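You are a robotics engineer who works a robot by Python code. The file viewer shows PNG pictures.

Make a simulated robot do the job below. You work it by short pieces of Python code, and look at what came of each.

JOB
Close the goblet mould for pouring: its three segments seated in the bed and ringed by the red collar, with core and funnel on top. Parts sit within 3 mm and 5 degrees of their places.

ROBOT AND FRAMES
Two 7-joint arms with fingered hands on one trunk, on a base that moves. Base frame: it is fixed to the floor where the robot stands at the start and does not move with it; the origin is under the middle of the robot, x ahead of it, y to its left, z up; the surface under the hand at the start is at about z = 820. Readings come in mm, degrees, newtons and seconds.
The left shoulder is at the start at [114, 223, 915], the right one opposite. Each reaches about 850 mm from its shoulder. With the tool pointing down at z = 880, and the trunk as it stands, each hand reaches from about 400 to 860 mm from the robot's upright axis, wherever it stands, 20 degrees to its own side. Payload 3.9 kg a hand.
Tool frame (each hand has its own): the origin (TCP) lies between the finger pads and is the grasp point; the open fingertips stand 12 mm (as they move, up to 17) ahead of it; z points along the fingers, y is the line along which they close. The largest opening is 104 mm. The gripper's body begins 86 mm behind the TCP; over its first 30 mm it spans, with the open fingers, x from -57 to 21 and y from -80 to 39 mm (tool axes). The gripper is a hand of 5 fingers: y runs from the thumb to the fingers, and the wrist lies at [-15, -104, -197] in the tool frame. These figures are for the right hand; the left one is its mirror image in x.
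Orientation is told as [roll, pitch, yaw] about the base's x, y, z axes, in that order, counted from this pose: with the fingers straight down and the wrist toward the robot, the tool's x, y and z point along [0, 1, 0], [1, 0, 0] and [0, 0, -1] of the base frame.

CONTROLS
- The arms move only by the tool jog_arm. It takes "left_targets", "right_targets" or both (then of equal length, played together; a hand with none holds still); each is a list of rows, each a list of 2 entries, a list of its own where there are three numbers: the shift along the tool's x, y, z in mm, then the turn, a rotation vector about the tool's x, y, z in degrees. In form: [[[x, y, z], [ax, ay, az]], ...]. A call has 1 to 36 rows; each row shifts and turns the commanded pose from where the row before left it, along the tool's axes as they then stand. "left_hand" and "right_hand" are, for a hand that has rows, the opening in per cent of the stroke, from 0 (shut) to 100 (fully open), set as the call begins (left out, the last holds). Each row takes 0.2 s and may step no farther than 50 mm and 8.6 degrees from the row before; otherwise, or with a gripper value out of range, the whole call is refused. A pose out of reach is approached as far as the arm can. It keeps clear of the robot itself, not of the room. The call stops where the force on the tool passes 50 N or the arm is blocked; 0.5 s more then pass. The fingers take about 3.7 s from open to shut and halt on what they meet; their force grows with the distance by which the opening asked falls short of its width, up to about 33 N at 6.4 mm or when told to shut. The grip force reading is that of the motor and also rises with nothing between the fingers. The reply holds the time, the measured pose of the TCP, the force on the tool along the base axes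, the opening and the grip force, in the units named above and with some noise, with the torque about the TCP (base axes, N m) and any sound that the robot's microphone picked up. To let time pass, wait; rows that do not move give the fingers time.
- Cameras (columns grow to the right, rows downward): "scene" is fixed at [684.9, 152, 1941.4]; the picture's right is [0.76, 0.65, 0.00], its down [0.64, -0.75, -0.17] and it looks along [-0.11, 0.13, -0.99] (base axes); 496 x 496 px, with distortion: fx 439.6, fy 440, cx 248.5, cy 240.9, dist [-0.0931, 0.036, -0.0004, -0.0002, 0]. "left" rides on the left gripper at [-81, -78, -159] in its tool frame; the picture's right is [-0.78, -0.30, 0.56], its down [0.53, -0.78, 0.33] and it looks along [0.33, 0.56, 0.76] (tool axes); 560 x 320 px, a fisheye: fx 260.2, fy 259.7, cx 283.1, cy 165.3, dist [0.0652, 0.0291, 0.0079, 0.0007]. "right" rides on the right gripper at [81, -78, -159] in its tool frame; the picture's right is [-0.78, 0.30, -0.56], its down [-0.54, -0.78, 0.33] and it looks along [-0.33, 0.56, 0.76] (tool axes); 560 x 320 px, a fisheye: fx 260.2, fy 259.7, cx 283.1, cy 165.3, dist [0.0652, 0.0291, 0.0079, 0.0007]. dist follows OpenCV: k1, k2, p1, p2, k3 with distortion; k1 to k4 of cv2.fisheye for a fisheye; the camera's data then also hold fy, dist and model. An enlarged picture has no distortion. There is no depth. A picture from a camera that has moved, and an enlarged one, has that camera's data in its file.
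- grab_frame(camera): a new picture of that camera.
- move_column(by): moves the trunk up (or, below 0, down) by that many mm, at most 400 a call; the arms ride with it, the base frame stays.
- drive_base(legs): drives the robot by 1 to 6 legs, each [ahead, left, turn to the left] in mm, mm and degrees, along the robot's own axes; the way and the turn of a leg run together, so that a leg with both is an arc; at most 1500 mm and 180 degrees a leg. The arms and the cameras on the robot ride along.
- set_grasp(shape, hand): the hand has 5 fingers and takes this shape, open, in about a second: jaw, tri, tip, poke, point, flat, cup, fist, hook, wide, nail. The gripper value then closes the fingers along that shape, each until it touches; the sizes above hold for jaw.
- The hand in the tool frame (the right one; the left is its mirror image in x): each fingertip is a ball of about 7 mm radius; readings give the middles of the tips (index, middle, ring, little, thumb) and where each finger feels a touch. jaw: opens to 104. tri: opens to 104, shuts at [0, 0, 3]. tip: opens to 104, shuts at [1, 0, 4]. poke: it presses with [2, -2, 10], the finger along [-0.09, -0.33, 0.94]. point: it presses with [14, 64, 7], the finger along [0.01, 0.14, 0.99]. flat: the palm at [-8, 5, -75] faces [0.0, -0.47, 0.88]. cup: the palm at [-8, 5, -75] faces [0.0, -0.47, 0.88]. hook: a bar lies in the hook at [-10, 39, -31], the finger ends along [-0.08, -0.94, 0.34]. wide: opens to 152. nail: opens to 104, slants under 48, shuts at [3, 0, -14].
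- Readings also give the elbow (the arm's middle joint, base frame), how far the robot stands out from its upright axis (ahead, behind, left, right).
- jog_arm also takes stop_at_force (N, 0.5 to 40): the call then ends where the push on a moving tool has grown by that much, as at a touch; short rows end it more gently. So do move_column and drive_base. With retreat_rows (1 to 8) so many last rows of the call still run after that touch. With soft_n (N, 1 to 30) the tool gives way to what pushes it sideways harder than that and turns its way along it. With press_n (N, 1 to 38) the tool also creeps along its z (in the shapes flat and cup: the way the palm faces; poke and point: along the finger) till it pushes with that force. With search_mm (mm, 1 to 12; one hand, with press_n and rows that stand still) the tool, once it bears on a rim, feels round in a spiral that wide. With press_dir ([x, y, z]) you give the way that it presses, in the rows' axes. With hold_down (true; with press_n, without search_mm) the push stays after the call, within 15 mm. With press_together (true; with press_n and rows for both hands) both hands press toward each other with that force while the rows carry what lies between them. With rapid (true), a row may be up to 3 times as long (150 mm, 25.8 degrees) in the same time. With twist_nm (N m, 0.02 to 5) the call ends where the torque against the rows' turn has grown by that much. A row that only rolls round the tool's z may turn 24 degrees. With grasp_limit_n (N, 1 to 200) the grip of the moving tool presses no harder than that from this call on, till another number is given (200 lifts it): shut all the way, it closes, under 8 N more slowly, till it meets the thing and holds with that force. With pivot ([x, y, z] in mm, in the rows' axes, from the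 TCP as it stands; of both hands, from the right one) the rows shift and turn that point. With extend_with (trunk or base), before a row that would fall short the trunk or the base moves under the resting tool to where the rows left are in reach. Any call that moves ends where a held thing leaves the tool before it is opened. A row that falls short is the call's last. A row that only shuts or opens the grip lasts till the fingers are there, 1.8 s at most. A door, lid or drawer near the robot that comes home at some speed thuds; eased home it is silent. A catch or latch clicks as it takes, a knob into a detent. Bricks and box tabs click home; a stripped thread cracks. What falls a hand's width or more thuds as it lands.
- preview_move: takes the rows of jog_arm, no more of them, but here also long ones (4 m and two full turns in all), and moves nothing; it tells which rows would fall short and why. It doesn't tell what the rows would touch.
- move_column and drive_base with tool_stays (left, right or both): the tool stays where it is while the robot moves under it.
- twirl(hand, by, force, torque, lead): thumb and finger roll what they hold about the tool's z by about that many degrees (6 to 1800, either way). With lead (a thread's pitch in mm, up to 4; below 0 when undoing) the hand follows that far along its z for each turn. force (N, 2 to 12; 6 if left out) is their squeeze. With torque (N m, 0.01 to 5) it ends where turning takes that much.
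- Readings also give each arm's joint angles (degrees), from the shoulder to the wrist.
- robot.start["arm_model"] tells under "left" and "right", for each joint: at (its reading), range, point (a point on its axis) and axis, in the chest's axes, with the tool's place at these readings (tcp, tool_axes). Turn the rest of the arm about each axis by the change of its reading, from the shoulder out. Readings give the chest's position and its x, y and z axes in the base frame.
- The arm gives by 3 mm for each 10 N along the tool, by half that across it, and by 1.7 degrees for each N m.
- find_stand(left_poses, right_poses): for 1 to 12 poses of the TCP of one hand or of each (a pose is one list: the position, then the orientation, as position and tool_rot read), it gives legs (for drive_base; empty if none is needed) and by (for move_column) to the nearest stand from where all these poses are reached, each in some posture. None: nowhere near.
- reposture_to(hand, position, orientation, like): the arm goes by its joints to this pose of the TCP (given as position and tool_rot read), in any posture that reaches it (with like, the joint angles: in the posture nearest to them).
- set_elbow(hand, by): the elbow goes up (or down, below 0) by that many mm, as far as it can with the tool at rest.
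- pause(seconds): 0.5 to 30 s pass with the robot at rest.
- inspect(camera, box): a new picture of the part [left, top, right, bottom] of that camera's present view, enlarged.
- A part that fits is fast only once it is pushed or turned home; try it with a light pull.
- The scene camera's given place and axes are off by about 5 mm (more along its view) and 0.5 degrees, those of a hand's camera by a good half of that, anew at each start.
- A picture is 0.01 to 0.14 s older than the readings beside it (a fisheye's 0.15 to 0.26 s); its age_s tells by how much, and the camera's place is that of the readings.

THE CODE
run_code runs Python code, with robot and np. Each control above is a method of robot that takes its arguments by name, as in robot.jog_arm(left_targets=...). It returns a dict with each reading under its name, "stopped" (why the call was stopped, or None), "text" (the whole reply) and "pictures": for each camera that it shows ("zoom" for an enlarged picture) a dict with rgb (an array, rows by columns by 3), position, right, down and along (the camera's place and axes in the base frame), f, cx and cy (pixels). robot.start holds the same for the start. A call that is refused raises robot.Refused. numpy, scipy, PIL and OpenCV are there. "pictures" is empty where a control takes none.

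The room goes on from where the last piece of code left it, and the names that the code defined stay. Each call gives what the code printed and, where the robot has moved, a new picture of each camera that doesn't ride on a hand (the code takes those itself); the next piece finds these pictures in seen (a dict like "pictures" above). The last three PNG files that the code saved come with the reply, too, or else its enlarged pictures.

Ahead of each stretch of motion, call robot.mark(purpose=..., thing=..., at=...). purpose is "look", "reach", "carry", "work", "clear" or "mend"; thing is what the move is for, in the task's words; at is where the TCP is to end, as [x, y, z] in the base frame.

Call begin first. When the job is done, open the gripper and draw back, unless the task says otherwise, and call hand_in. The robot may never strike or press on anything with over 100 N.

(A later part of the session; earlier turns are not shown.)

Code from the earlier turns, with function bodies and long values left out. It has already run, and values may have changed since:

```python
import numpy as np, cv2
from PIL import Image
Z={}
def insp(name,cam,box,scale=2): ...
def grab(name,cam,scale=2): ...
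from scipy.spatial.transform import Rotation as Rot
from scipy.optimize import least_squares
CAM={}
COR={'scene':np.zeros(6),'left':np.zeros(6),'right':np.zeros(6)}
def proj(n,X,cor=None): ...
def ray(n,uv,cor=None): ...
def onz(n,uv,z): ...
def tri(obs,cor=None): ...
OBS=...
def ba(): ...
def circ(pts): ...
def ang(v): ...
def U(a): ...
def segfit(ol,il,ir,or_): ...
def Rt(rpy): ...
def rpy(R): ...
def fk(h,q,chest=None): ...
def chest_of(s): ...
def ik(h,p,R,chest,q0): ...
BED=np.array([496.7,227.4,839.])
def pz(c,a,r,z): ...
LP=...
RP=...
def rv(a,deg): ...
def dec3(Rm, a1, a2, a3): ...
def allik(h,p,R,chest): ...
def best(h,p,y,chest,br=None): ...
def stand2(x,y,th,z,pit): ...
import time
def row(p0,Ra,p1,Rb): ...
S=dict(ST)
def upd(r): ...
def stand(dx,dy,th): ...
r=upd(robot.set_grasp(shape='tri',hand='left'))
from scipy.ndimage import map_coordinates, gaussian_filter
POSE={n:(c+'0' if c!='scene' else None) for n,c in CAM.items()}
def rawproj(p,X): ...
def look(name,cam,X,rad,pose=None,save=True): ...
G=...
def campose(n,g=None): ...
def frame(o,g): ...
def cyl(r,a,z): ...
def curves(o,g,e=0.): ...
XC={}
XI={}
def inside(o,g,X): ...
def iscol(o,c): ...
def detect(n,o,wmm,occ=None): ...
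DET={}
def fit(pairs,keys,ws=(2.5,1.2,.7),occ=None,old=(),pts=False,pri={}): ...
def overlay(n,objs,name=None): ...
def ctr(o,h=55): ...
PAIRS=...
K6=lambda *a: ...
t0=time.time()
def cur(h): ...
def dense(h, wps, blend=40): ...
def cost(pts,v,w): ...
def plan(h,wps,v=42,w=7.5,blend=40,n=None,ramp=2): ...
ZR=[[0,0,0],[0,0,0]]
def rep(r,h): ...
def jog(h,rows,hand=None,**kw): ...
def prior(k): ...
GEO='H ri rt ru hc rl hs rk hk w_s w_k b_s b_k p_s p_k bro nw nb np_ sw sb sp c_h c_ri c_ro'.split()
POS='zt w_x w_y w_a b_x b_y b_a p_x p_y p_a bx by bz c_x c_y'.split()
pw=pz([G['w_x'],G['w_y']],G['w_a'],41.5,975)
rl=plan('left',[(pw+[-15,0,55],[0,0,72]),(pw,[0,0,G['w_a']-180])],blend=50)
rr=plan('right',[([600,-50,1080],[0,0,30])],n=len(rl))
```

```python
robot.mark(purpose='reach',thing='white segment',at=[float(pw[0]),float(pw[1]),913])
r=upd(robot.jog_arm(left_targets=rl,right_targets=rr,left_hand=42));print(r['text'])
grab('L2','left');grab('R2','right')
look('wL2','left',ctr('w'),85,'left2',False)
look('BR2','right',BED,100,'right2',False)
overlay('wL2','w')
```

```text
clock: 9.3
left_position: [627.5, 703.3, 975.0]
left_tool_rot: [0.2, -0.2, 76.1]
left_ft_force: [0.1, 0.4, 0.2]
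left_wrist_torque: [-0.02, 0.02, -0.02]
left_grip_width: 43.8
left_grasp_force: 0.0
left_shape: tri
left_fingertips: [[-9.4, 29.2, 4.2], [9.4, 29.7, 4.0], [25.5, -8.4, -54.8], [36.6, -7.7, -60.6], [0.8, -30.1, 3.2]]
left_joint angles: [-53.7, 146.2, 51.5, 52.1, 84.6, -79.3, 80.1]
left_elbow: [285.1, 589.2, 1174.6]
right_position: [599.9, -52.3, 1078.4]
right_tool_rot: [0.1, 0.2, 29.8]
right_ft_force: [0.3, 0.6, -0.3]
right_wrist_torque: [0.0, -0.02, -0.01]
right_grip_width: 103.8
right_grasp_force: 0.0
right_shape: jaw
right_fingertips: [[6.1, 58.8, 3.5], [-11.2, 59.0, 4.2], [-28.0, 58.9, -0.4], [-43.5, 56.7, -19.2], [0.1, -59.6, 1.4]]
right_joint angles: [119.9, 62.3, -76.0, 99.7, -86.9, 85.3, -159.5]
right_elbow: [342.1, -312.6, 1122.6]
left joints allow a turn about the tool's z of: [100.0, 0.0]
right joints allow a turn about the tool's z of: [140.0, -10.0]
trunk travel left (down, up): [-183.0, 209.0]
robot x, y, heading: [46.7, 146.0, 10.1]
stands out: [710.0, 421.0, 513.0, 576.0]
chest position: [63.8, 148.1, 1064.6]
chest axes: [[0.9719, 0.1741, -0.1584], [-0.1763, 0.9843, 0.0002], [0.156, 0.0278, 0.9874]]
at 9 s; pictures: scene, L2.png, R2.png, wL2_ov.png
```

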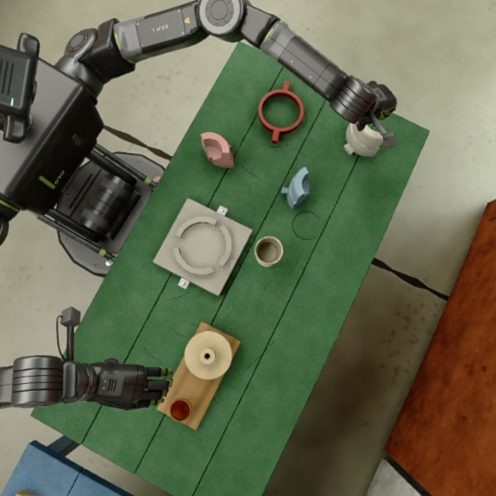

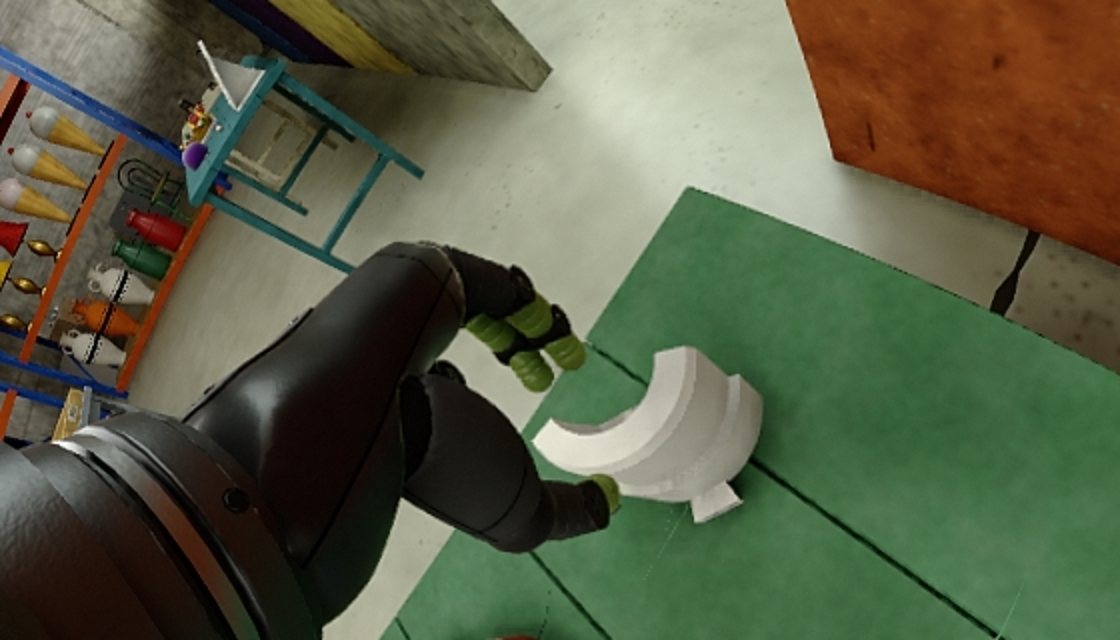

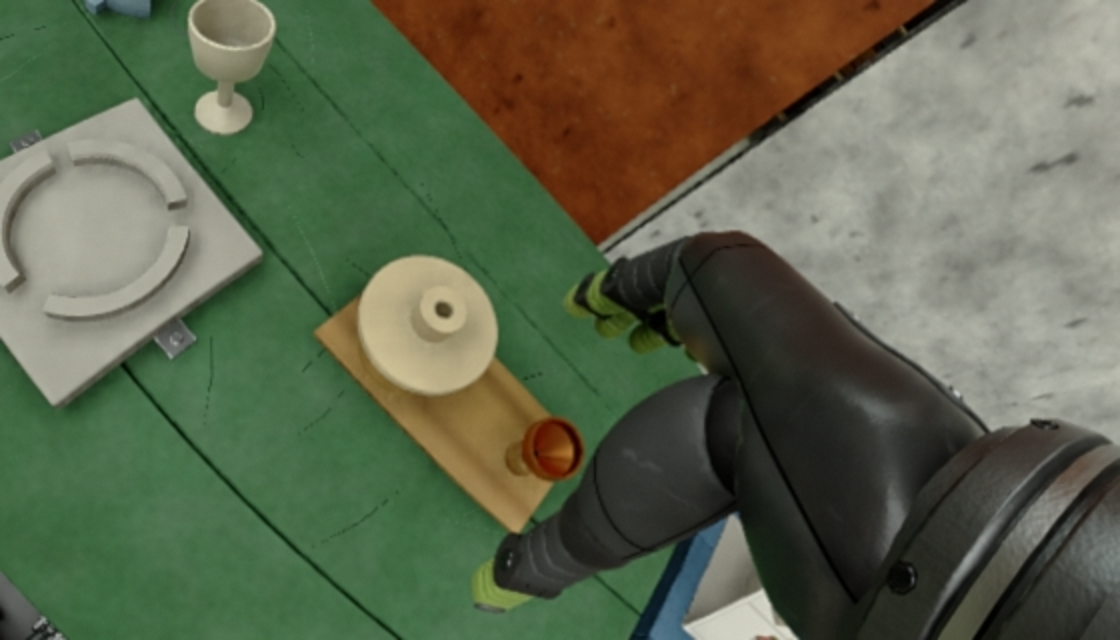

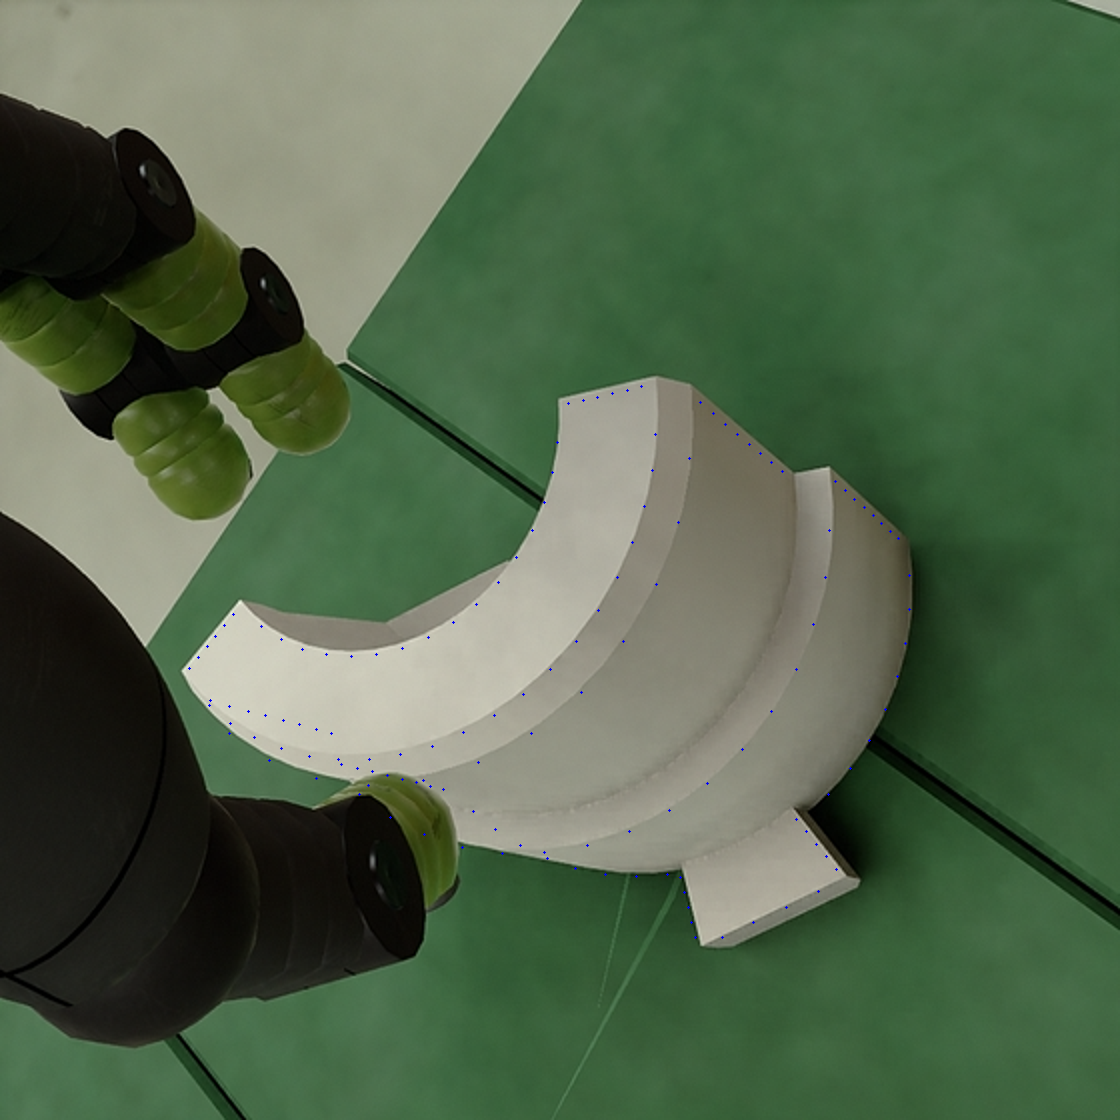

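```python
PAIRS+=[('wL2','w'),('BR2','B')]
POSES=['left0','left1','right0','right1','left2','right2']
fit(PAIRS,K6('scene','left','right',*POSES)+POS+GEO,ws=(2,.8))
def bed(): return np.array([G['bx'],G['by'],G['bz']-10])
pw=pz([G['w_x'],G['w_y']],G['w_a'],41,G['zt']+G['H']-18);yw=G['w_a']-180
pb=pz(bed(),G['nw'],41,bed()[2]+G['H']-18)
rl=plan('left',[(pw,[0,0,yw]),(pw+[0,0,130],[0,0,yw]),(pb+[0,0,115],[0,0,33]),(pb,[0,0,33])],blend=[0,50,50])
print(len(rl),robot.preview_move(left_targets=rl)['text'])
o=allik('left',*cur('left'),chest_of(S));o=o[(o[:,7]>0)&(o[:,5]<0)];print(np.round(o[::2]))
```

```text
{'pink/p': (97, 0.06), 'blue/b': (110, 0.03), 'white/w': (114, 0.04), 'bedS/B': (108, 0.03), 'bedL/B': (108, 0.02), 'bedR/B': (108, 0.03), 'pinkL/p': (91, 0.04), 'blueL/b': (136, 0.02), 'collarL/c': (63, 0.05), 'blueR/b': (108, 0.02), 'cS1/c': (104, 0.04), 'wL1/w': (112, 0.03), 'bL1/b': (118, 0.02), 'pL1/p': (116, 0.04), 'cL1/c': (108, 0.04), 'BL1/B': (62, 0.03), 'bR1/b': (123, 0.02), 'pR1/p': (89, 0.03), 'BR1/B': (108, 0.03), 'wL2/w': (107, 0.07), 'BR2/B': (98, 0.03)}
scene_0=5.73(1.15) scene_1=-1.59(1.19) scene_2=-0.66(2.97) scene_3=0.20(0.05) scene_4=0.77(0.04) scene_5=0.10(0.07) left_0=0.51(1.64) left_1=1.18(1.05) left_2=-9.07(2.23) left_3=0.22(0.06) left_4=0.24(0.05) left_5=-0.04(0.06) right_0=-0.40(1.70) right_1=0.36(1.16) right_2=3.20(2.29) right_3=0.12(0.06) right_4=0.07(0.05) right_5=0.23(0.06) left0_0=-0.03(0.25) left0_1=0.09(0.26) left0_2=0.01(0.23) left0_3=-0.04(0.04) left0_4=0.03(0.04) left0_5=-0.03(0.04) left1_0=-0.17(0.25) left1_1=-0.33(0.26) left1_2=-0.33(0.23) left1_3=0.06(0.04) left1_4=-0.02(0.04) left1_5=0.02(0.04) right0_0=0.13(0.25) right0_1=0.07(0.26) right0_2=-0.32(0.25) right0_3=0.02(0.04) right0_4=-0.05(0.04) right0_5=-0.01(0.03) right1_0=-0.13(0.26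) right1_1=0.00(0.27) right1_2=0.08(0.26) right1_3=-0.00(0.04) right1_4=0.01(0.04) right1_5=0.00(0.04) left2_0=0.21(0.28) left2_1=0.25(0.29) left2_2=0.30(0.28) left2_3=-0.01(0.05) left2_4=-0.00(0.05) left2_5=0.01(0.05) right2_0=0.00(0.27) right2_1=-0.07(0.28) right2_2=0.25(0.27) right2_3=-0.02(0.04) right2_4=0.04(0.04) right2_5=0.02(0.04) zt=823.10(2.90) w_x=637.61(0.46) w_y=743.53(0.48) w_a=256.32(0.10) b_x=621.16(0.54) b_y=507.93(0.54) b_a=208.20(0.09) p_x=370.71(0.57) p_y=405.42(0.57) p_a=94.69(0.10) bx=496.05(0.73) by=226.89(0.71) bz=849.00(2.89) c_x=415.27(0.42) c_y=641.10(0.42) H=107.45(0.22) ri=33.48(0.11) rt=49.05(0.12) ru=52.05(0.11) hc=6.01(0.10) rl=58.03(0.12) hs=52.51(0.19) rk=73.18(0.17) hk=9.66(0.22) w_s=139.11(0.35) w_k=24.11(0.16) b_s=99.09(0.23) b_k=12.13(0.11) p_s=119.05(0.28) p_k=18.11(0.20) bro=73.86(0.09) nw=213.14(0.09) nb=93.12(0.09) np_=-16.87(0.09) sw=25.50(0.10) sb=13.50(0.09) sp=19.54(0.09) c_h=22.00(0.27) c_ri=52.52(0.07) c_ro=60.85(0.08)
21 left hand would fall short: row 13, 14, 15, 16, 17, 18 (row 13: joint 2 at its end (1 is at the shoulder); short by 11.0 mm and 1.0 degrees; another posture of the arm reaches the last pose; with extend_with the robot looks for a place from which the rows are in reach)
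left fingertips at the last pose, as now bent (base frame): [[492.0, 210.0, 927.0], [482.0, 225.0, 927.0], [442.0, 218.0, 986.0], [436.0, 228.0, 992.0], [437.0, 185.0, 928.0]]
[[ -64.  143.   77.   51.   66.  -88.   77.    2.  288.  598. 1134.]
 [ -60.  144.   67.   51.   73.  -85.   78.    3.  286.  594. 1150.]
 [ -57.  145.   58.   51.   80.  -82.   79.    2.  286.  587. 1165.]
 [ 108.   38.  -83.   51.   51.  -94.   73.   21.  293.  601. 1103.]
 [ 112.   38.  -93.   51.   59.  -92.   75.   23.  290.  600. 1118.]
 [ 116.   37. -103.   51.   66.  -88.   77.   27.  288.  598. 1134.]
 [ 120.   36. -113.   51.   73.  -85.   78.   30.  286.  594. 1150.]
 [ 123.   35. -122.   51.   80.  -82.   79.   25.  286.  587. 1165.]
 [ 127.   33. -131.   51.   87.  -78.   79.   16.  286.  579. 1179.]
 [ 129.   30. -140.   51.   94.  -75.   79.    7.  288.  570. 1192.]
 [ 126.   -5.  130.   51. -159.  -53.   43.    5.  357.  411. 1197.]
 [ 124.   -7.  123.   51. -150.  -54.   39.   14.  363.  402. 1185.]
 [ 121.   -9.  115.   51. -141.  -56.   36.   14.  369.  395. 1172.]
 [ 118.  -10.  107.   51. -132.  -59.   33.   13.  374.  390. 1157.]
 [ 114.  -11.   99.   51. -123.  -62.   30.   12.  379.  388. 1142.]
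 [ 111.  -11.   91.   51. -115.  -65.   28.   12.  383.  387. 1126.]
 [ 108.  -11.   83.   51. -108.  -68.   27.   12.  386.  388. 1110.]
 [ 104.  -10.   76.   51. -100.  -72.   26.   13.  387.  391. 1094.]
 [ 101.   -9.   68.   51.  -93.  -75.   25.   14.  388.  397. 1079.]
 [  98.   -8.   60.   51.  -86.  -79.   25.   15.  388.  404. 1064.]
 [  95.   -6.   52.   51.  -79.  -82.   26.   17.  387.  413. 1051.]
 [  93.   -4.   45.   51.  -72.  -86.   27.   19.  385.  424. 1039.]
 [  91.   -1.   37.   51.  -64.  -89.   28.   22.  382.  436. 1028.]
 [  89.    2.   30.   51.  -57.  -92.   30.   23.  378.  449. 1019.]
 [  87.    4.   23.   51.  -50.  -95.   32.   20.  374.  463. 1012.]
 [  86.    8.   16.   51.  -43.  -98.   35.   17.  368.  477. 1007.]
 [  86.   11.    9.   51.  -35. -100.   37.   15.  362.  492. 1004.]
 [  85.   14.    1.   51.  -27. -102.   40.   13.  356.  507. 1004.]
 [  85.   17.   -6.   51.  -19. -103.   44.   12.  349.  522. 1006.]
 [  86.   21.  -13.   51.  -11. -104.   47.   11.  342.  536. 1009.]
 [  87.   24.  -21.   51.   -3. -104.   51.   11.  335.  549. 1015.]
 [  89.   27.  -29.   51.    5. -104.   55.   11.  328.  561. 1024.]
 [  91.   30.  -37.   51.   13. -104.   58.   11.  321.  572. 1033.]
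 [  93.   32.  -46.   51.   21. -103.   62.   12.  314.  582. 1045.]
 [  96.   34.  -55.   51.   29. -101.   65.   14.  308.  589. 1058.]
 [ 100.   36.  -64.   51.   36.  -99.   68.   16.  302.  595. 1072.]
 [ 104.   37.  -74.   51.   44.  -97.   71.   18.  298.  599. 1087.]]
at 9 s; pictures: scene
```

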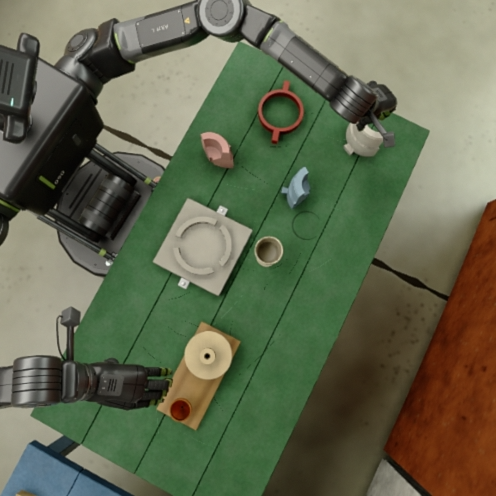

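```python
LP['w_put_up']=(pz(BED,213,42,1000),33)
print(list(LP),list(RP))
for dx,dy,th in ((0,0,0),(0,0,-8),(0,0,-12),(0,0,-16),(0,-40,0),(0,-40,-6),(0,-40,-10),(0,-60,-5),(10,-70,0),(10,-70,-5),(-20,-40,-10),(-20,-20,-15)):
    ch=stand(dx,dy,th);print(dx,dy,th,np.round([best('left',p,y,ch,'hi')[7] for p,y in LP.values()]),np.round([best('right',p,y,ch,'lo')[7] for p,y in RP.values()]))
ch=chest_of(S)
print('lo',np.round([best('left',p,y,ch,'lo')[7] for p,y in LP.values()]))
qa=best('left',pw+[0,0,150],yw,ch,'hi')[:7];qb=best('left',pb+[0,0,150],33,ch,'lo')[:7];print(qa,qb)
for t in np.linspace(0,1,9):
    p,R,_=fk('left',qa+(qb-qa)*t,ch);print(np.round(p),np.round(rpy(R)))
```

```text
['w_pick', 'w_up', 'w_put', 'b_pick', 'b_put', 'b_up', 'p_pick', 'p_put', 'p_up', 'c_pick', 'c_up', 'w_put_up'] ['k_pick', 'k_up', 'f_pick', 'f_up']
0 0 0 [  3.  -1. -23.  11.   2.   2.   7.  -8. -10.  23.  -9. -23.] [37. 35. 28. 36.]
0 0 -8 [ 14.  14. -15.  21.  13.  13.   7.   2.  -0.  19.   1. -15.] [33. 39. 25. 38.]
0 0 -12 [ 20.  20. -11.  28.  18.  18.   5.   6.   5.  17.   5. -10.] [31. 35. 22. 34.]
0 0 -16 [26. 23. -7. 30. 22. 23.  2. 11. 10. 16. 10. -6.] [27. 30. 19. 30.]
0 -40 0 [  3.  -3. -16.  14.   6.   6.  12.  -2.  -4.  29.  -2. -15.] [41. 39. 34. 36.]
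0 -40 -6 [ 12.  10. -10.  22.  14.  14.  10.   5.   4.  26.   6.  -9.] [38. 34. 32. 34.]
0 -40 -10 [17. 16. -5. 28. 19. 19.  7. 10.  9. 25. 10. -5.] [36. 30. 30. 30.]
0 -60 -5 [10.  7. -7. 22. 14. 15. 11.  7.  6. 30.  8. -6.] [40. 32. 35. 32.]
10 -70 0 [  4.  -3. -10.  17.  10.  10.  13.   4.   1.  33.   4. -10.] [44. 36. 39. 35.]
10 -70 -5 [11.  9. -5. 24. 16. 17.  9.  9.  8. 30. 10. -4.] [43. 30. 37. 30.]
-20 -40 -10 [13. 12. -5. 25. 17. 17. 11.  9.  7. 27. 10. -5.] [31. 30. 25. 29.]
-20 -20 -15 [21. 20. -3. 32. 21. 22.  7. 12. 11. 22. 12. -3.] [25. 27. 18. 27.]
lo [33. 21. 29. 40. 46. 41. 11. 36. 40. 23. 29. 27.]
[-60.95 149.28  88.88  36.98  58.02 -95.46  64.99] [146.94   9.97 -98.78 101.64 101.48 -94.6  108.43]
[ 628.  704. 1063.] [ 0.  0. 76.]
[ 474.  851. 1192.] [-12.  -6.  96.]
[ 320.  937. 1166.] [-19.   4. 110.]
[ 284.  939. 1038.] [-22.  24. 112.]
[388. 840. 940.] [-26.  42.  99.]
[528. 650. 960.] [-38.  49.  69.]
[ 575.  424. 1049.] [-39.  41.  42.]
[ 521.  251. 1095.] [-23.  24.  32.]
[ 462.  205. 1078.] [ 0.  0. 33.]
at 9 s; pictures: none, as the robot has not moved
```

```python
LP2={k:v for k,v in LP.items() if k not in('w_pick','w_up')}
LP2['b_lift']=(LP['b_pick'][0]+[0,0,60],28);LP2['p_lift']=(LP['p_pick'][0]+[0,0,135],85);LP2['c_lift']=(np.array([430,500,990.]),15)
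print(list(LP2),list(RP));res=[]
for dx in (-40,-10,20,50):
    for dy in (-90,-130,-170,-210):
        for th in (0,-8,-16,-24):
            ch=stand(dx,dy,th);ms=[best('left',p,y,ch,'hi')[7] for p,y in LP2.values()]+[best('right',p,y,ch,'lo')[7] for p,y in RP.values()]
            res.append((round(min(ms),1),dx,dy,th,np.round(ms)))
res.sort(key=lambda r:-r[0])
for r in res[:10]:print(r)
ch=chest_of(S);print('lo',np.round([best('left',p,y,ch,'lo')[7] for p,y in LP2.values()]))
```

```text
['w_put', 'b_pick', 'b_put', 'b_up', 'p_pick', 'p_put', 'p_up', 'c_pick', 'c_up', 'w_put_up', 'b_lift', 'p_lift', 'c_lift'] ['k_pick', 'k_up', 'f_pick', 'f_up']
(np.float64(10.3), -40, -90, -16, array([10., 36., 25., 25., 12., 21., 21., 36., 20., 11., 37., 13., 24., 23., 13., 20., 12.]))
(np.float64(9.9), 20, -210, 0, array([12., 23., 18., 19., 21., 21., 20., 56., 22., 17., 25., 20., 41., 40., 11., 48., 10.]))
(np.float64(9.6), -10, -130, -8, array([10., 29., 21., 22., 14., 19., 18., 44., 20., 10., 30., 16., 28., 38., 16., 39., 16.]))
(np.float64(9.5), -10, -210, 0, array([13., 19., 15., 15., 25., 17., 16., 43., 22., 14., 20., 19., 46., 38., 10., 48., 10.]))
(np.float64(9.0), 20, -170, 0, array([ 9., 23., 18., 18., 17., 16., 16., 52., 21., 10., 24., 18., 34., 47., 18., 48., 18.]))
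(np.float64(8.5), -40, -130, -8, array([ 9., 24., 18., 19., 20., 16., 15., 48., 19.,  9., 25., 15., 33., 33., 15., 32., 14.]))
(np.float64(8.5), -40, -210, 0, array([11., 14., 11., 11., 23., 13., 12., 34., 19., 11., 14., 19., 41., 35., 10., 43.,  8.]))
(np.float64(7.8), -10, -170, -8, array([12., 31., 20., 21., 17., 24., 23., 46., 20., 16., 31., 17., 35., 32.,  8., 41.,  8.]))
(np.float64(7.8), 20, -130, -8, array([ 8., 34., 24., 24.,  8., 21., 21., 39., 14., 11., 34., 16., 24., 42., 16., 44., 16.]))
(np.float64(7.4), -10, -170, 0, array([ 7., 18., 13., 14., 22., 13., 12., 49., 17.,  8., 19., 17., 39., 45., 18., 45., 17.]))
lo [29. 40. 46. 41. 11. 36. 40. 23. 29. 27. 38.  7. 16.]
at 9 s; pictures: none, as the robot has not moved
```

```python
pw=pz([G['w_x'],G['w_y']],G['w_a'],40.3,G['zt']+G['H']-18)
robot.mark(purpose='reach',thing='white segment',at=list(map(float,pw)))
jog('left',plan('left',[(pw,[0,0,yw])],v=20))
look('wL3','left',ctr('w',80),85,'left3',False);overlay('wL3','w')
e=np.array(S['left_position'])-pw;print(e)
if np.linalg.norm(e)<2.5 and np.linalg.norm(S['left_ft_force'])<3:
    jog('left',[ZR]*3,hand=0,grasp_limit_n=22)
    look('wL4','left',ctr('w',80),85,'left4',False);overlay('wL4','w')
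```

```text
stopped: None
left_position: [628.7, 702.7, 912.6]
left_tool_rot: [-0.2, 0.1, 76.5]
left_ft_force: [0.1, -0.5, -0.2]
left_wrist_torque: [0.04, 0.04, 0.01]
left_grip_width: 43.8
left_grasp_force: 0.0
left_shape: tri
left_fingertips: [[-9.4, 29.2, 4.2], [9.4, 29.7, 4.0], [25.5, -8.4, -54.8], [36.6, -7.7, -60.6], [0.8, -30.1, 3.2]]
left_joint angles: [-58.2, 144.7, 50.0, 55.9, 82.9, -74.4, 86.2]
left_elbow: [286.5, 594.7, 1153.8]
left joints allow a turn about the tool's z of: [100.0, -10.0]
chest position: [63.8, 148.2, 1064.6]
[ 0.62 -1.68  0.05]
stopped: None
left_position: [629.1, 702.9, 912.1]
left_tool_rot: [-0.1, -0.1, 76.3]
left_ft_force: [0.9, 1.4, -0.4]
left_mean force: [0.42, 0.66, 0.21]
left_wrist_torque: [0.15, -0.03, -0.06]
left_grip_width: 16.2
left_grasp_force: 21.9
left_shape: tri
left_fingertips: [[-8.0, 13.6, 5.1], [9.3, 14.7, 2.7], [24.4, -7.3, -62.9], [36.3, -7.1, -69.2], [0.1, -16.0, 1.5]]
left_touch: [[-9.7, 10.2, 4.6], [11.0, 11.9, 6.6], -, -, [-0.2, -10.9, 2.3]]
left_joint angles: [-58.1, 144.7, 49.9, 56.0, 82.7, -74.4, 86.4]
left_elbow: [286.5, 594.7, 1153.8]
left joints allow a turn about the tool's z of: [100.0, -10.0]
chest position: [64.0, 148.3, 1064.5]
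at 13 s; pictures: scene, wL3_ov.png, wL4_ov.png
```

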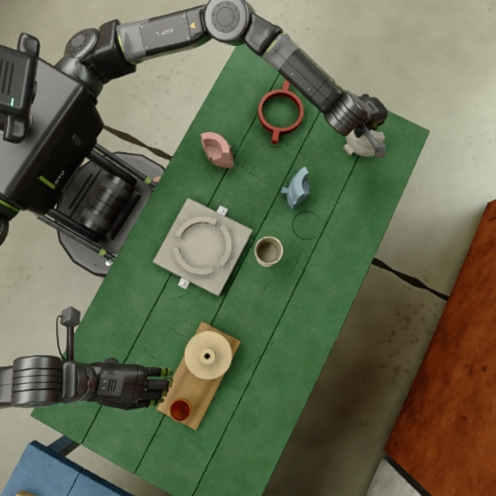

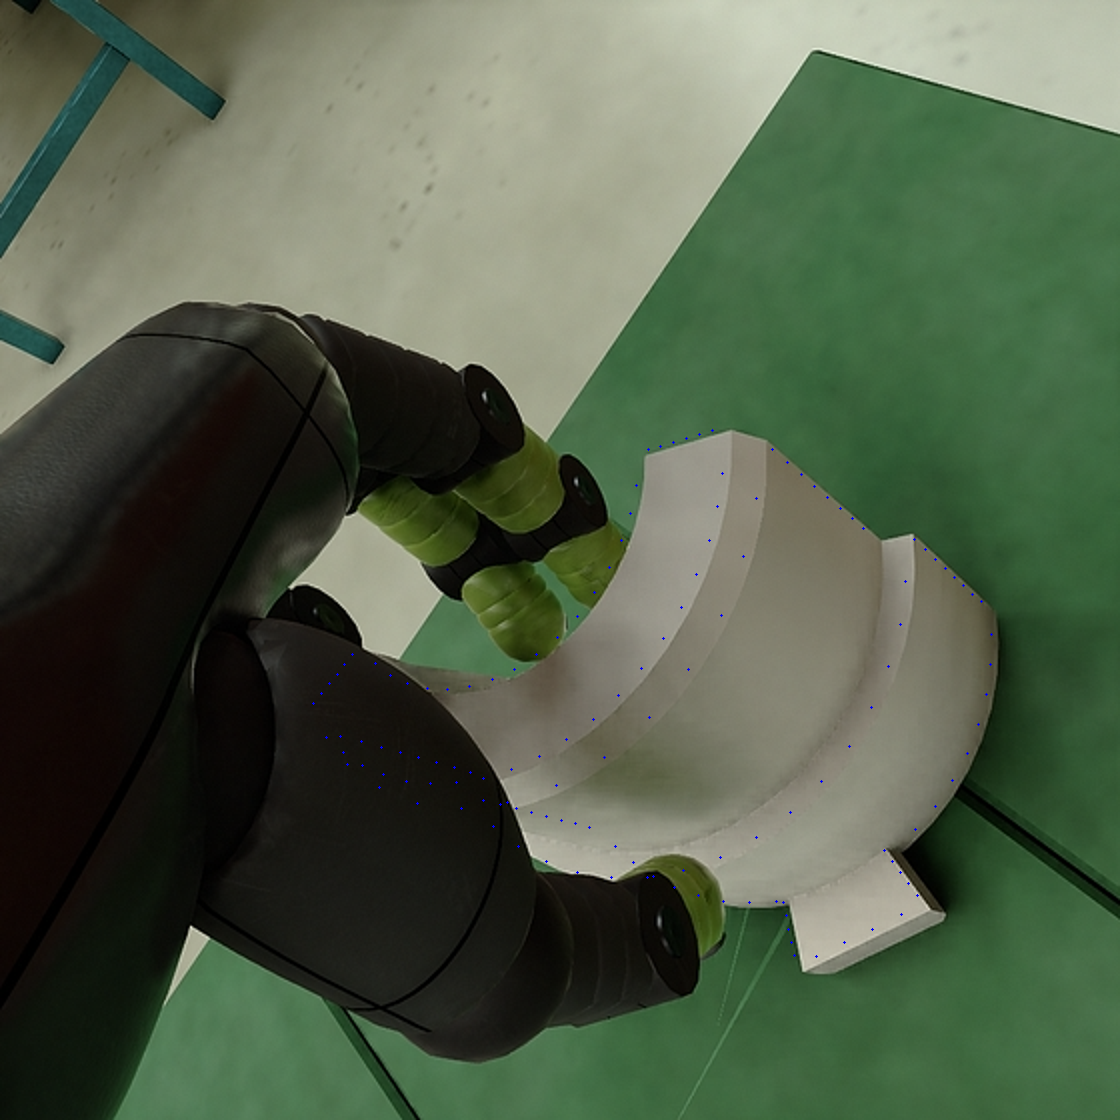

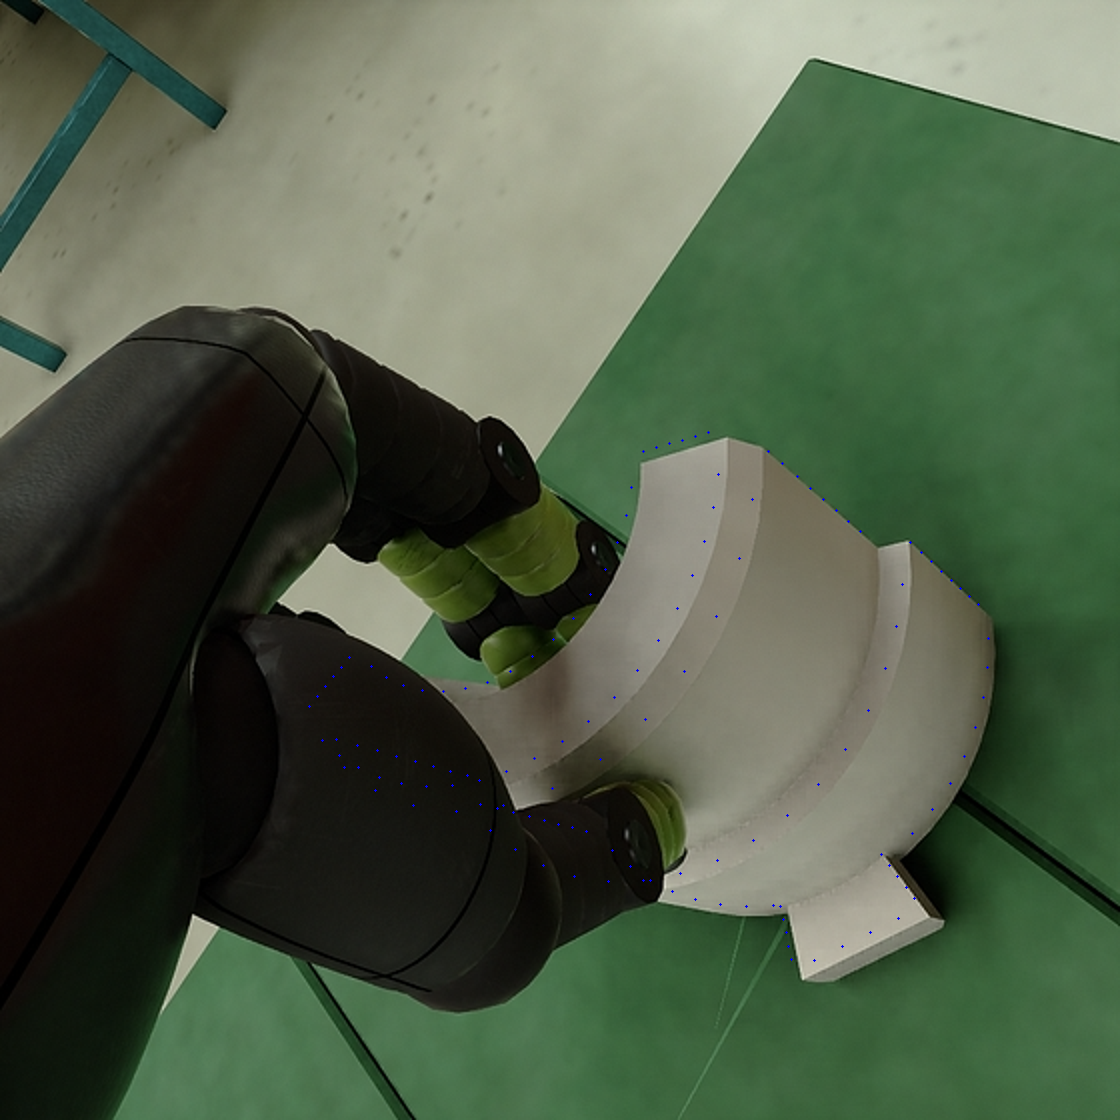

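```python
def prior(k):
    b,_,i=k.rpartition('_')
    if b=='scene': return [5,5,12,.5,.5,.5][int(i)]
    if b in('left','right'): return [3,3,7,.3,.3,.3][int(i)]
    if b.startswith(('left','right')): return [1,1,1,.15,.15,.15][int(i)]
def inhand(o,h): t,R=frame(o,G);p,Rh=cur(h);return Rh.T@(t-p),Rh.T@R
def setframe(o,t,R):
    z=R[:,2];ax=np.cross([0,0,1],z);s=np.linalg.norm(ax);v=ax/max(s,1e-9)*np.arcsin(s)
    G[o+'_tx'],G[o+'_ty']=np.degrees(v[:2]);G[o+'_a']=ang((cv2.Rodrigues(v)[0].T@R)[:,0]);G[o+'_x'],G[o+'_y']=t[:2];G[o+'_dz']=t[2]-G['zt']
def follow(o,h,T): p,Rh=cur(h);setframe(o,p+Rh@T[0],Rh@T[1])
O6=lambda o:[o+'_'+k for k in ('x','y','dz','a','tx','ty')]
O5=lambda o:[o+'_'+k for k in ('x','y','dz','tx','ty')]
PAIRS+=[('wL3','w')];POSES+=['left3']
fit(PAIRS,K6('scene','left','right',*POSES)+POS,ws=(2.5,.8))
G0=dict(G)
T=inhand('w','left')
p,_=cur('left');tgt=np.array([545,670,1050.])
rows=plan('left',[(p+[0,0,70],[0,0,yw]),(tgt,[0,0,58])],v=30,blend=45,ramp=3)
pv=robot.preview_move(left_targets=rows)['text'];print(pv)
if pv.startswith('every'):
    robot.mark(purpose='carry',thing='white segment',at=list(map(float,pb)))
    jog('left',rows);follow('w','left',T)
    look('wL5','left',ctr('w',70),80,'left5',False);overlay('wL5','w')
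```

```text
{'pink/p': (97, 0.06), 'blue/b': (110, 0.03), 'white/w': (114, 0.04), 'bedS/B': (108, 0.03), 'bedL/B': (108, 0.02), 'bedR/B': (108, 0.03), 'pinkL/p': (91, 0.03), 'blueL/b': (135, 0.02), 'collarL/c': (63, 0.05), 'blueR/b': (107, 0.02), 'cS1/c': (104, 0.04), 'wL1/w': (112, 0.04), 'bL1/b': (118, 0.03), 'pL1/p': (116, 0.03), 'cL1/c': (108, 0.04), 'BL1/B': (62, 0.02), 'bR1/b': (124, 0.02), 'pR1/p': (90, 0.03), 'BR1/B': (108, 0.02), 'wL2/w': (107, 0.02), 'BR2/B': (98, 0.02), 'wL3/w': (75, 0.03)}
scene_0=5.90(1.11) scene_1=-0.88(1.19) scene_2=-0.57(2.88) scene_3=0.21(0.04) scene_4=0.78(0.04) scene_5=0.10(0.03) left_0=0.72(1.74) left_1=0.60(1.20) left_2=-8.37(2.35) left_3=0.20(0.09) left_4=0.21(0.09) left_5=-0.03(0.09) right_0=-0.12(1.79) right_1=0.21(1.30) right_2=3.79(2.41) right_3=0.10(0.09) right_4=0.06(0.10) right_5=0.21(0.09) left0_0=-0.21(0.67) left0_1=0.03(0.72) left0_2=-0.26(0.62) left0_3=-0.03(0.09) left0_4=0.07(0.09) left0_5=-0.04(0.08) left1_0=-0.24(0.63) left1_1=-0.51(0.66) left1_2=-0.77(0.59) left1_3=0.06(0.09) left1_4=0.01(0.09) left1_5=0.03(0.08) right0_0=0.17(0.66) right0_1=0.03(0.73) right0_2=-0.42(0.69) right0_3=0.04(0.10) right0_4=-0.04(0.10) right0_5=0.00(0.09) right1_0=-0.23(0.65) right1_1=0.01(0.69) right1_2=-0.00(0.67) right1_3=0.01(0.09) right1_4=0.03(0.10) right1_5=0.02(0.09) left2_0=0.87(0.69) left2_1=0.61(0.71) left2_2=0.14(0.66) left2_3=-0.01(0.11) left2_4=0.01(0.11) left2_5=-0.00(0.10) right2_0=0.05(0.71) right2_1=-0.02(0.77) right2_2=0.50(0.76) right2_3=-0.03(0.10) right2_4=0.02(0.11) right2_5=0.03(0.10) left3_0=-0.34(0.69) left3_1=-0.06(0.71) left3_2=0.71(0.68) left3_3=0.04(0.12) left3_4=-0.04(0.11) left3_5=0.00(0.11) zt=822.91(2.90) w_x=638.23(0.85) w_y=743.30(0.86) w_a=256.29(0.09) b_x=621.73(0.86) b_y=507.69(0.86) b_a=208.20(0.07)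 p_x=371.30(0.86) p_y=405.18(0.85) p_a=94.69(0.07) bx=496.63(0.89) by=226.65(0.86) bz=848.77(2.90) c_x=415.85(0.84) c_y=640.89(0.86)
every row is in reach
left fingertips at the last pose, as now bent (base frame): [[559.0, 677.0, 1047.0], [545.0, 687.0, 1047.0], [520.0, 676.0, 1114.0], [510.0, 683.0, 1120.0], [536.0, 656.0, 1050.0]]
stopped: None
left_position: [545.7, 671.0, 1050.8]
left_tool_rot: [-0.1, 0.2, 58.0]
left_ft_force: [-0.1, -0.2, -3.7]
left_wrist_torque: [-0.02, 0.0, -0.02]
left_grip_width: 15.2
left_grasp_force: 22.1
left_shape: tri
left_fingertips: [[-8.6, 14.9, 3.9], [9.3, 14.7, 2.7], [24.7, -5.3, -64.9], [37.4, -6.2, -69.8], [0.0, -14.8, 1.9]]
left_touch: [[-9.9, 10.7, 4.1], [10.6, 10.6, 5.5], -, -, [0.5, -10.8, 2.8]]
left_joint angles: [-33.5, 130.4, 51.0, 81.3, 83.5, -82.3, 71.5]
left_elbow: [176.6, 638.1, 1217.1]
left joints allow a turn about the tool's z of: [120.0, -50.0]
chest position: [63.7, 147.4, 1064.6]
at 15 s; pictures: scene, wL5_ov.png
```

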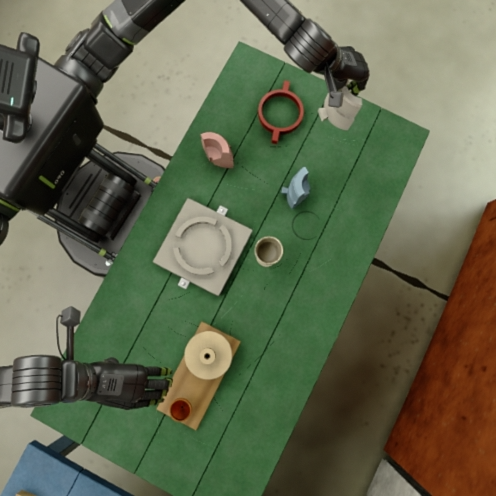

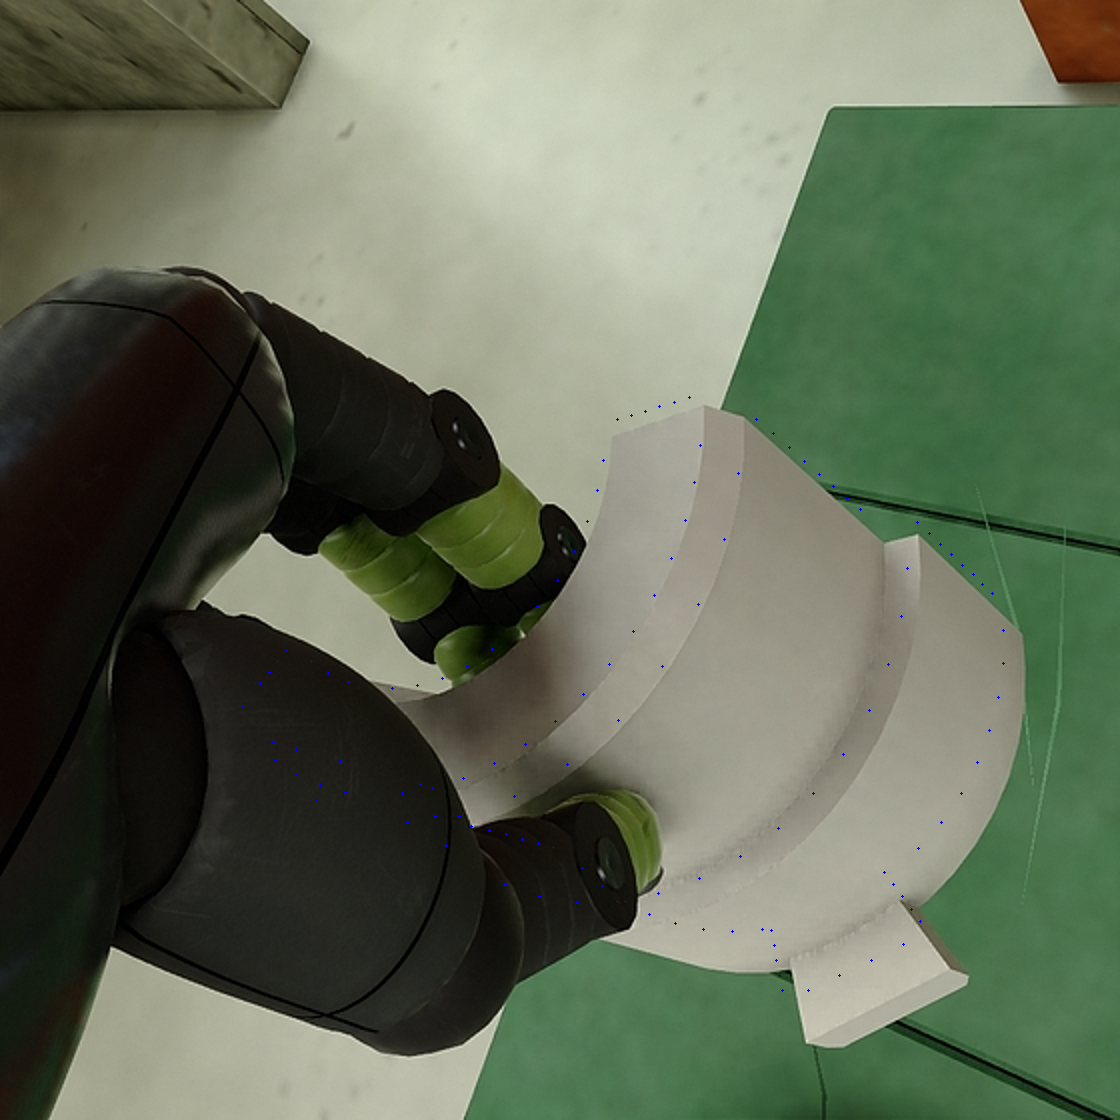

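```python
def corners(o,g=None):
    g=g or G;d={}
    for sg,c in ((1,'+'),(-1,'-')):
        s=sg*g[o+'_s']/2;k=sg*g[o+'_k']/2;H=g['H']
        for n,v in dict(i=(g['ri'],s,H),t=(g['rt'],s,H),c=(g['ru'],s,H-g['hc']),s=(g['rl'],s,g['hs']),b=(g['rl'],s,0),k=(g['rk'],k,g['hk']),r=(g['rl'],k,g['hk'])).items(): d[n+c]=cyl(*[[x] for x in v])[0]
    return d
def pnp(o,n,obs):
    keys=O6(o);C=corners(o);X=np.array([C[k] for k in obs]);uv=np.array(list(obs.values()))
    def res(x):
        g=dict(G);g.update(zip(keys,x));t,R=frame(o,g);return (proj(n,X@R.T+t)-uv).ravel()
    s=least_squares(res,[G[k] for k in keys]);G.update(zip(keys,s.x));print(s.x,np.abs(s.fun).max())
pnp('w','wL5',{'i+':(612,437),'t+':(704,406),'c+':(744,416),'s+':(918,536),'b+':(1021,633),'k+':(952,970),'k-':(807,1042),'r+':(901,901),'r-':(791,960)})
fit([('wL5','w')],O6('w'),ws=(1.5,.7))
T1=inhand('w','left');print(T[0],T1[0],np.degrees(Rot.from_matrix(T1[1]@T[1].T).as_rotvec()))
def tool_for(T,t,a,tilt=None):
    R=Rot.from_euler('z',a,degrees=True).as_matrix();Rh=R@T[1].T;return np.array(t,float)-Rh@T[0],rpy(Rh)
pt,ot=tool_for(T1,bed(),G['nw']);print(pt,ot)
def bestR(h,p,o_,chest,br=None):
    o=allik(h,p,Rt(o_),chest)
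    if o is None: return -99
    k=(o[:,10]>960)&((o[:,5]<0) if h=='left' else (o[:,5]>0))&((o[:,1]>90) if br=='hi' else (o[:,1]<90))
    return o[k][:,7].max() if k.any() else -99
for dx,dy,th in ((0,-170,-4),(10,-170,-4),(20,-180,-2),(0,-150,-7),(10,-160,-6),(10,-190,-2)):
    ch=stand(dx,dy,th);print(dx,dy,th,round(bestR('left',pt,ot,ch,'hi')),np.round([best('left',p,y,ch,'hi')[7] for p,y in LP2.values()]+[best('right',p,y,ch,'lo')[7] for p,y in RP.values()]))
overlay('wL5','w')
```

```text
[ 561.61  698.77  134.44 -120.38   -3.99    1.89] 2.2765728824722373
{'wL5/w': (79, 0.03)}
w_x=562.02(0.20) w_y=698.92(0.20) w_dz=134.87(0.61) w_a=-120.74(0.20) w_tx=-3.94(0.16) w_ty=1.79(0.13)
[ 0.85 41.25 89.26] [ 1.12 32.65 92.9 ] [ 3.99 -0.53 -1.27]
[464.35 204.36 929.09] [ 0.48 -4.09 31.86]
0 -170 -4 11 [13. 26. 18. 19. 18. 19. 19. 51. 22. 13. 26. 18. 35. 39. 13. 45. 13.]
10 -170 -4 9 [11. 28. 20. 21. 16. 20. 20. 49. 20. 14. 29. 18. 34. 40. 13. 46. 13.]
20 -180 -2 8 [10. 26. 19. 21. 17. 21. 19. 51. 19. 14. 28. 18. 35. 42. 14. 49. 13.]
0 -150 -7 10 [11. 30. 22. 22. 14. 21. 20. 45. 19. 13. 31. 17. 31. 38. 14. 43. 13.]
10 -160 -6 8 [10. 31. 22. 22. 14. 22. 21. 45. 18. 14. 31. 18. 31. 39. 13. 45. 13.]
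10 -190 -2 10 [12. 25. 18. 19. 20. 20. 19. 53. 22. 15. 26. 19. 38. 40. 12. 49. 11.]
at 15 s; pictures: wL5_ov.png
```

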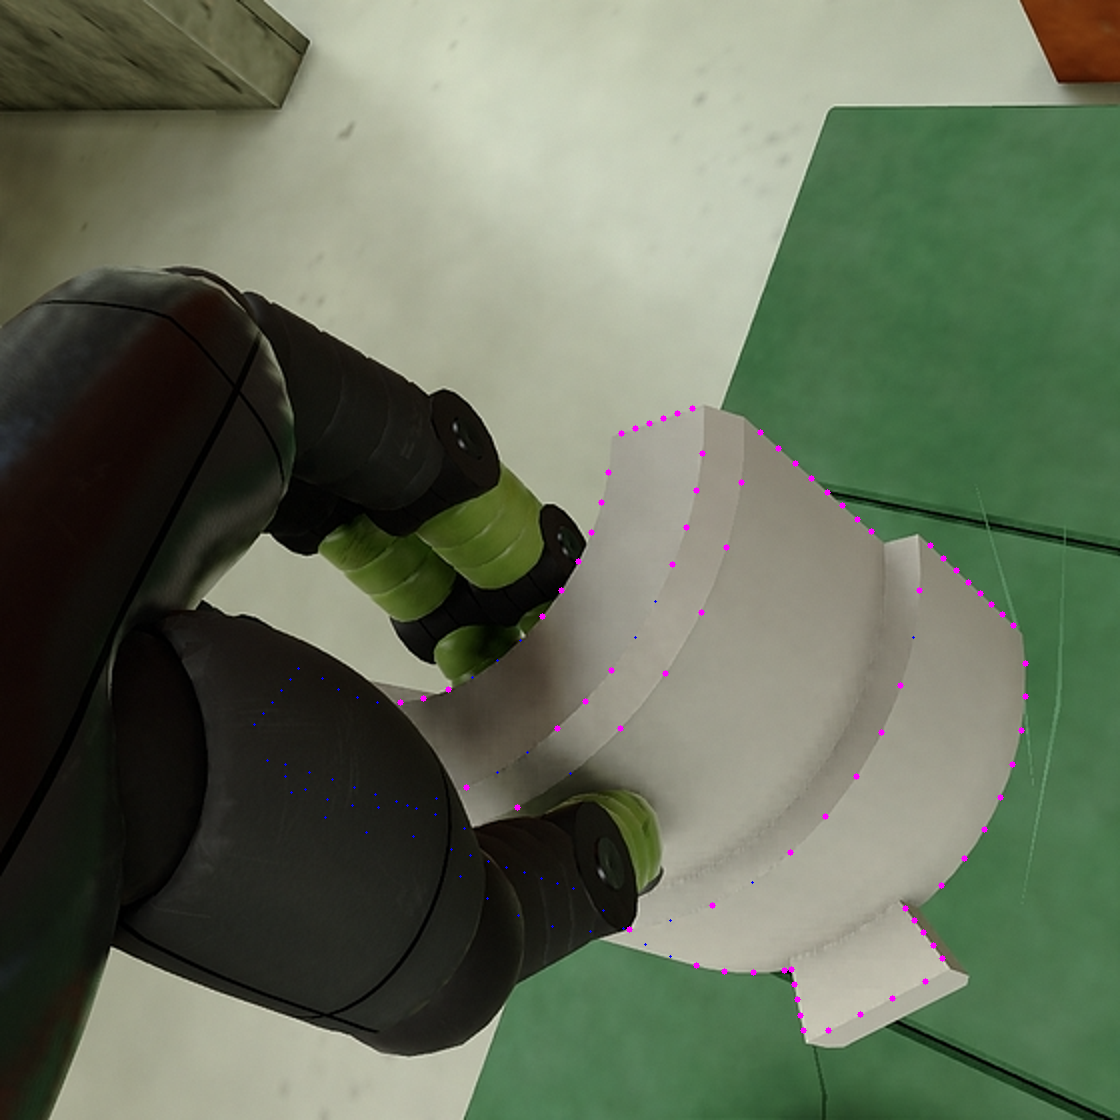

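```python
robot.mark(purpose='carry',thing='white segment',at=list(map(float,pt)))
r=upd(robot.drive_base(legs=[[-22,-168,-4]],tool_stays='right'));print(r['text'])
follow('w','left',T1);look('wL6','left',ctr('w',70),80,'left6',False)
fit([('wL6','w')],O6('w'),ws=(3,1.5,.7));T2=inhand('w','left');print(T2[0],np.degrees(Rot.from_matrix(T2[1]@T[1].T).as_rotvec()))
pt,ot=tool_for(T2,bed(),G['nw']);print(pt,ot)
rows=plan('left',[([495,300,1048],[0,-3,36]),(pt+[0,0,75],ot),(pt+[0,0,20],ot)],v=34,blend=[50,40],ramp=3)
print(len(rows),robot.preview_move(left_targets=rows+[row(pt+[0,0,20],Rt(ot),pt,Rt(ot))])['text'])
```

```text
clock: 19.6
left_position: [582.3, 468.4, 1049.8]
left_tool_rot: [-0.1, 0.4, 54.3]
left_ft_force: [0.0, -0.2, -2.4]
left_wrist_torque: [0.02, 0.02, 0.0]
left_grip_width: 15.2
left_grasp_force: 22.2
left_shape: tri
left_fingertips: [[-8.6, 14.9, 3.9], [9.3, 14.7, 2.7], [24.7, -5.3, -64.9], [37.4, -6.2, -69.8], [0.0, -14.8, 1.9]]
left_touch: [[-9.8, 11.0, 4.4], [10.7, 10.7, 5.3], -, -, [0.3, -10.7, 3.2]]
left_joint angles: [-34.6, 129.8, 52.8, 81.4, 82.5, -83.2, 71.5]
left_elbow: [213.2, 464.3, 1212.4]
right_position: [600.2, -48.7, 1080.9]
right_tool_rot: [0.0, -0.1, 30.0]
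right_ft_force: [-0.1, -0.3, -0.4]
right_wrist_torque: [0.0, -0.04, -0.03]
right_grip_width: 103.8
right_grasp_force: 0.0
right_shape: jaw
right_fingertips: [[6.1, 58.8, 3.5], [-11.2, 59.0, 4.2], [-28.0, 58.9, -0.4], [-43.5, 56.7, -19.2], [0.1, -59.6, 1.4]]
right_joint angles: [119.8, 33.8, -78.7, 93.7, -93.9, 82.0, -141.2]
right_elbow: [407.6, -377.9, 1163.8]
trunk travel left (down, up): [-183.0, 208.0]
robot x, y, heading: [49.4, -25.0, 6.1]
stands out: [625.0, 420.0, 542.0, 459.0]
chest position: [66.9, -20.9, 1065.2]
chest axes: [[0.9819, 0.1064, -0.157], [-0.1079, 0.9942, -0.0012], [0.1559, 0.0181, 0.9876]]
{'wL6/w': (77, 0.02)}
w_x=603.83(0.21) w_y=494.77(0.21) w_dz=134.76(0.61) w_a=-125.78(0.21) w_tx=-3.60(0.15) w_ty=1.89(0.13)
[-1.93 34.62 91.89] [ 3.53 -0.57  0.06]
[462.21 205.54 928.29] [ 0.47 -3.63 33.2 ]
14 every row is in reach
left fingertips at the last pose, as now bent (base frame): [[480.0, 206.0, 926.0], [470.0, 221.0, 927.0], [441.0, 220.0, 995.0], [433.0, 230.0, 999.0], [449.0, 197.0, 926.0]]
at 20 s; pictures: scene, 091_zoom.png
```

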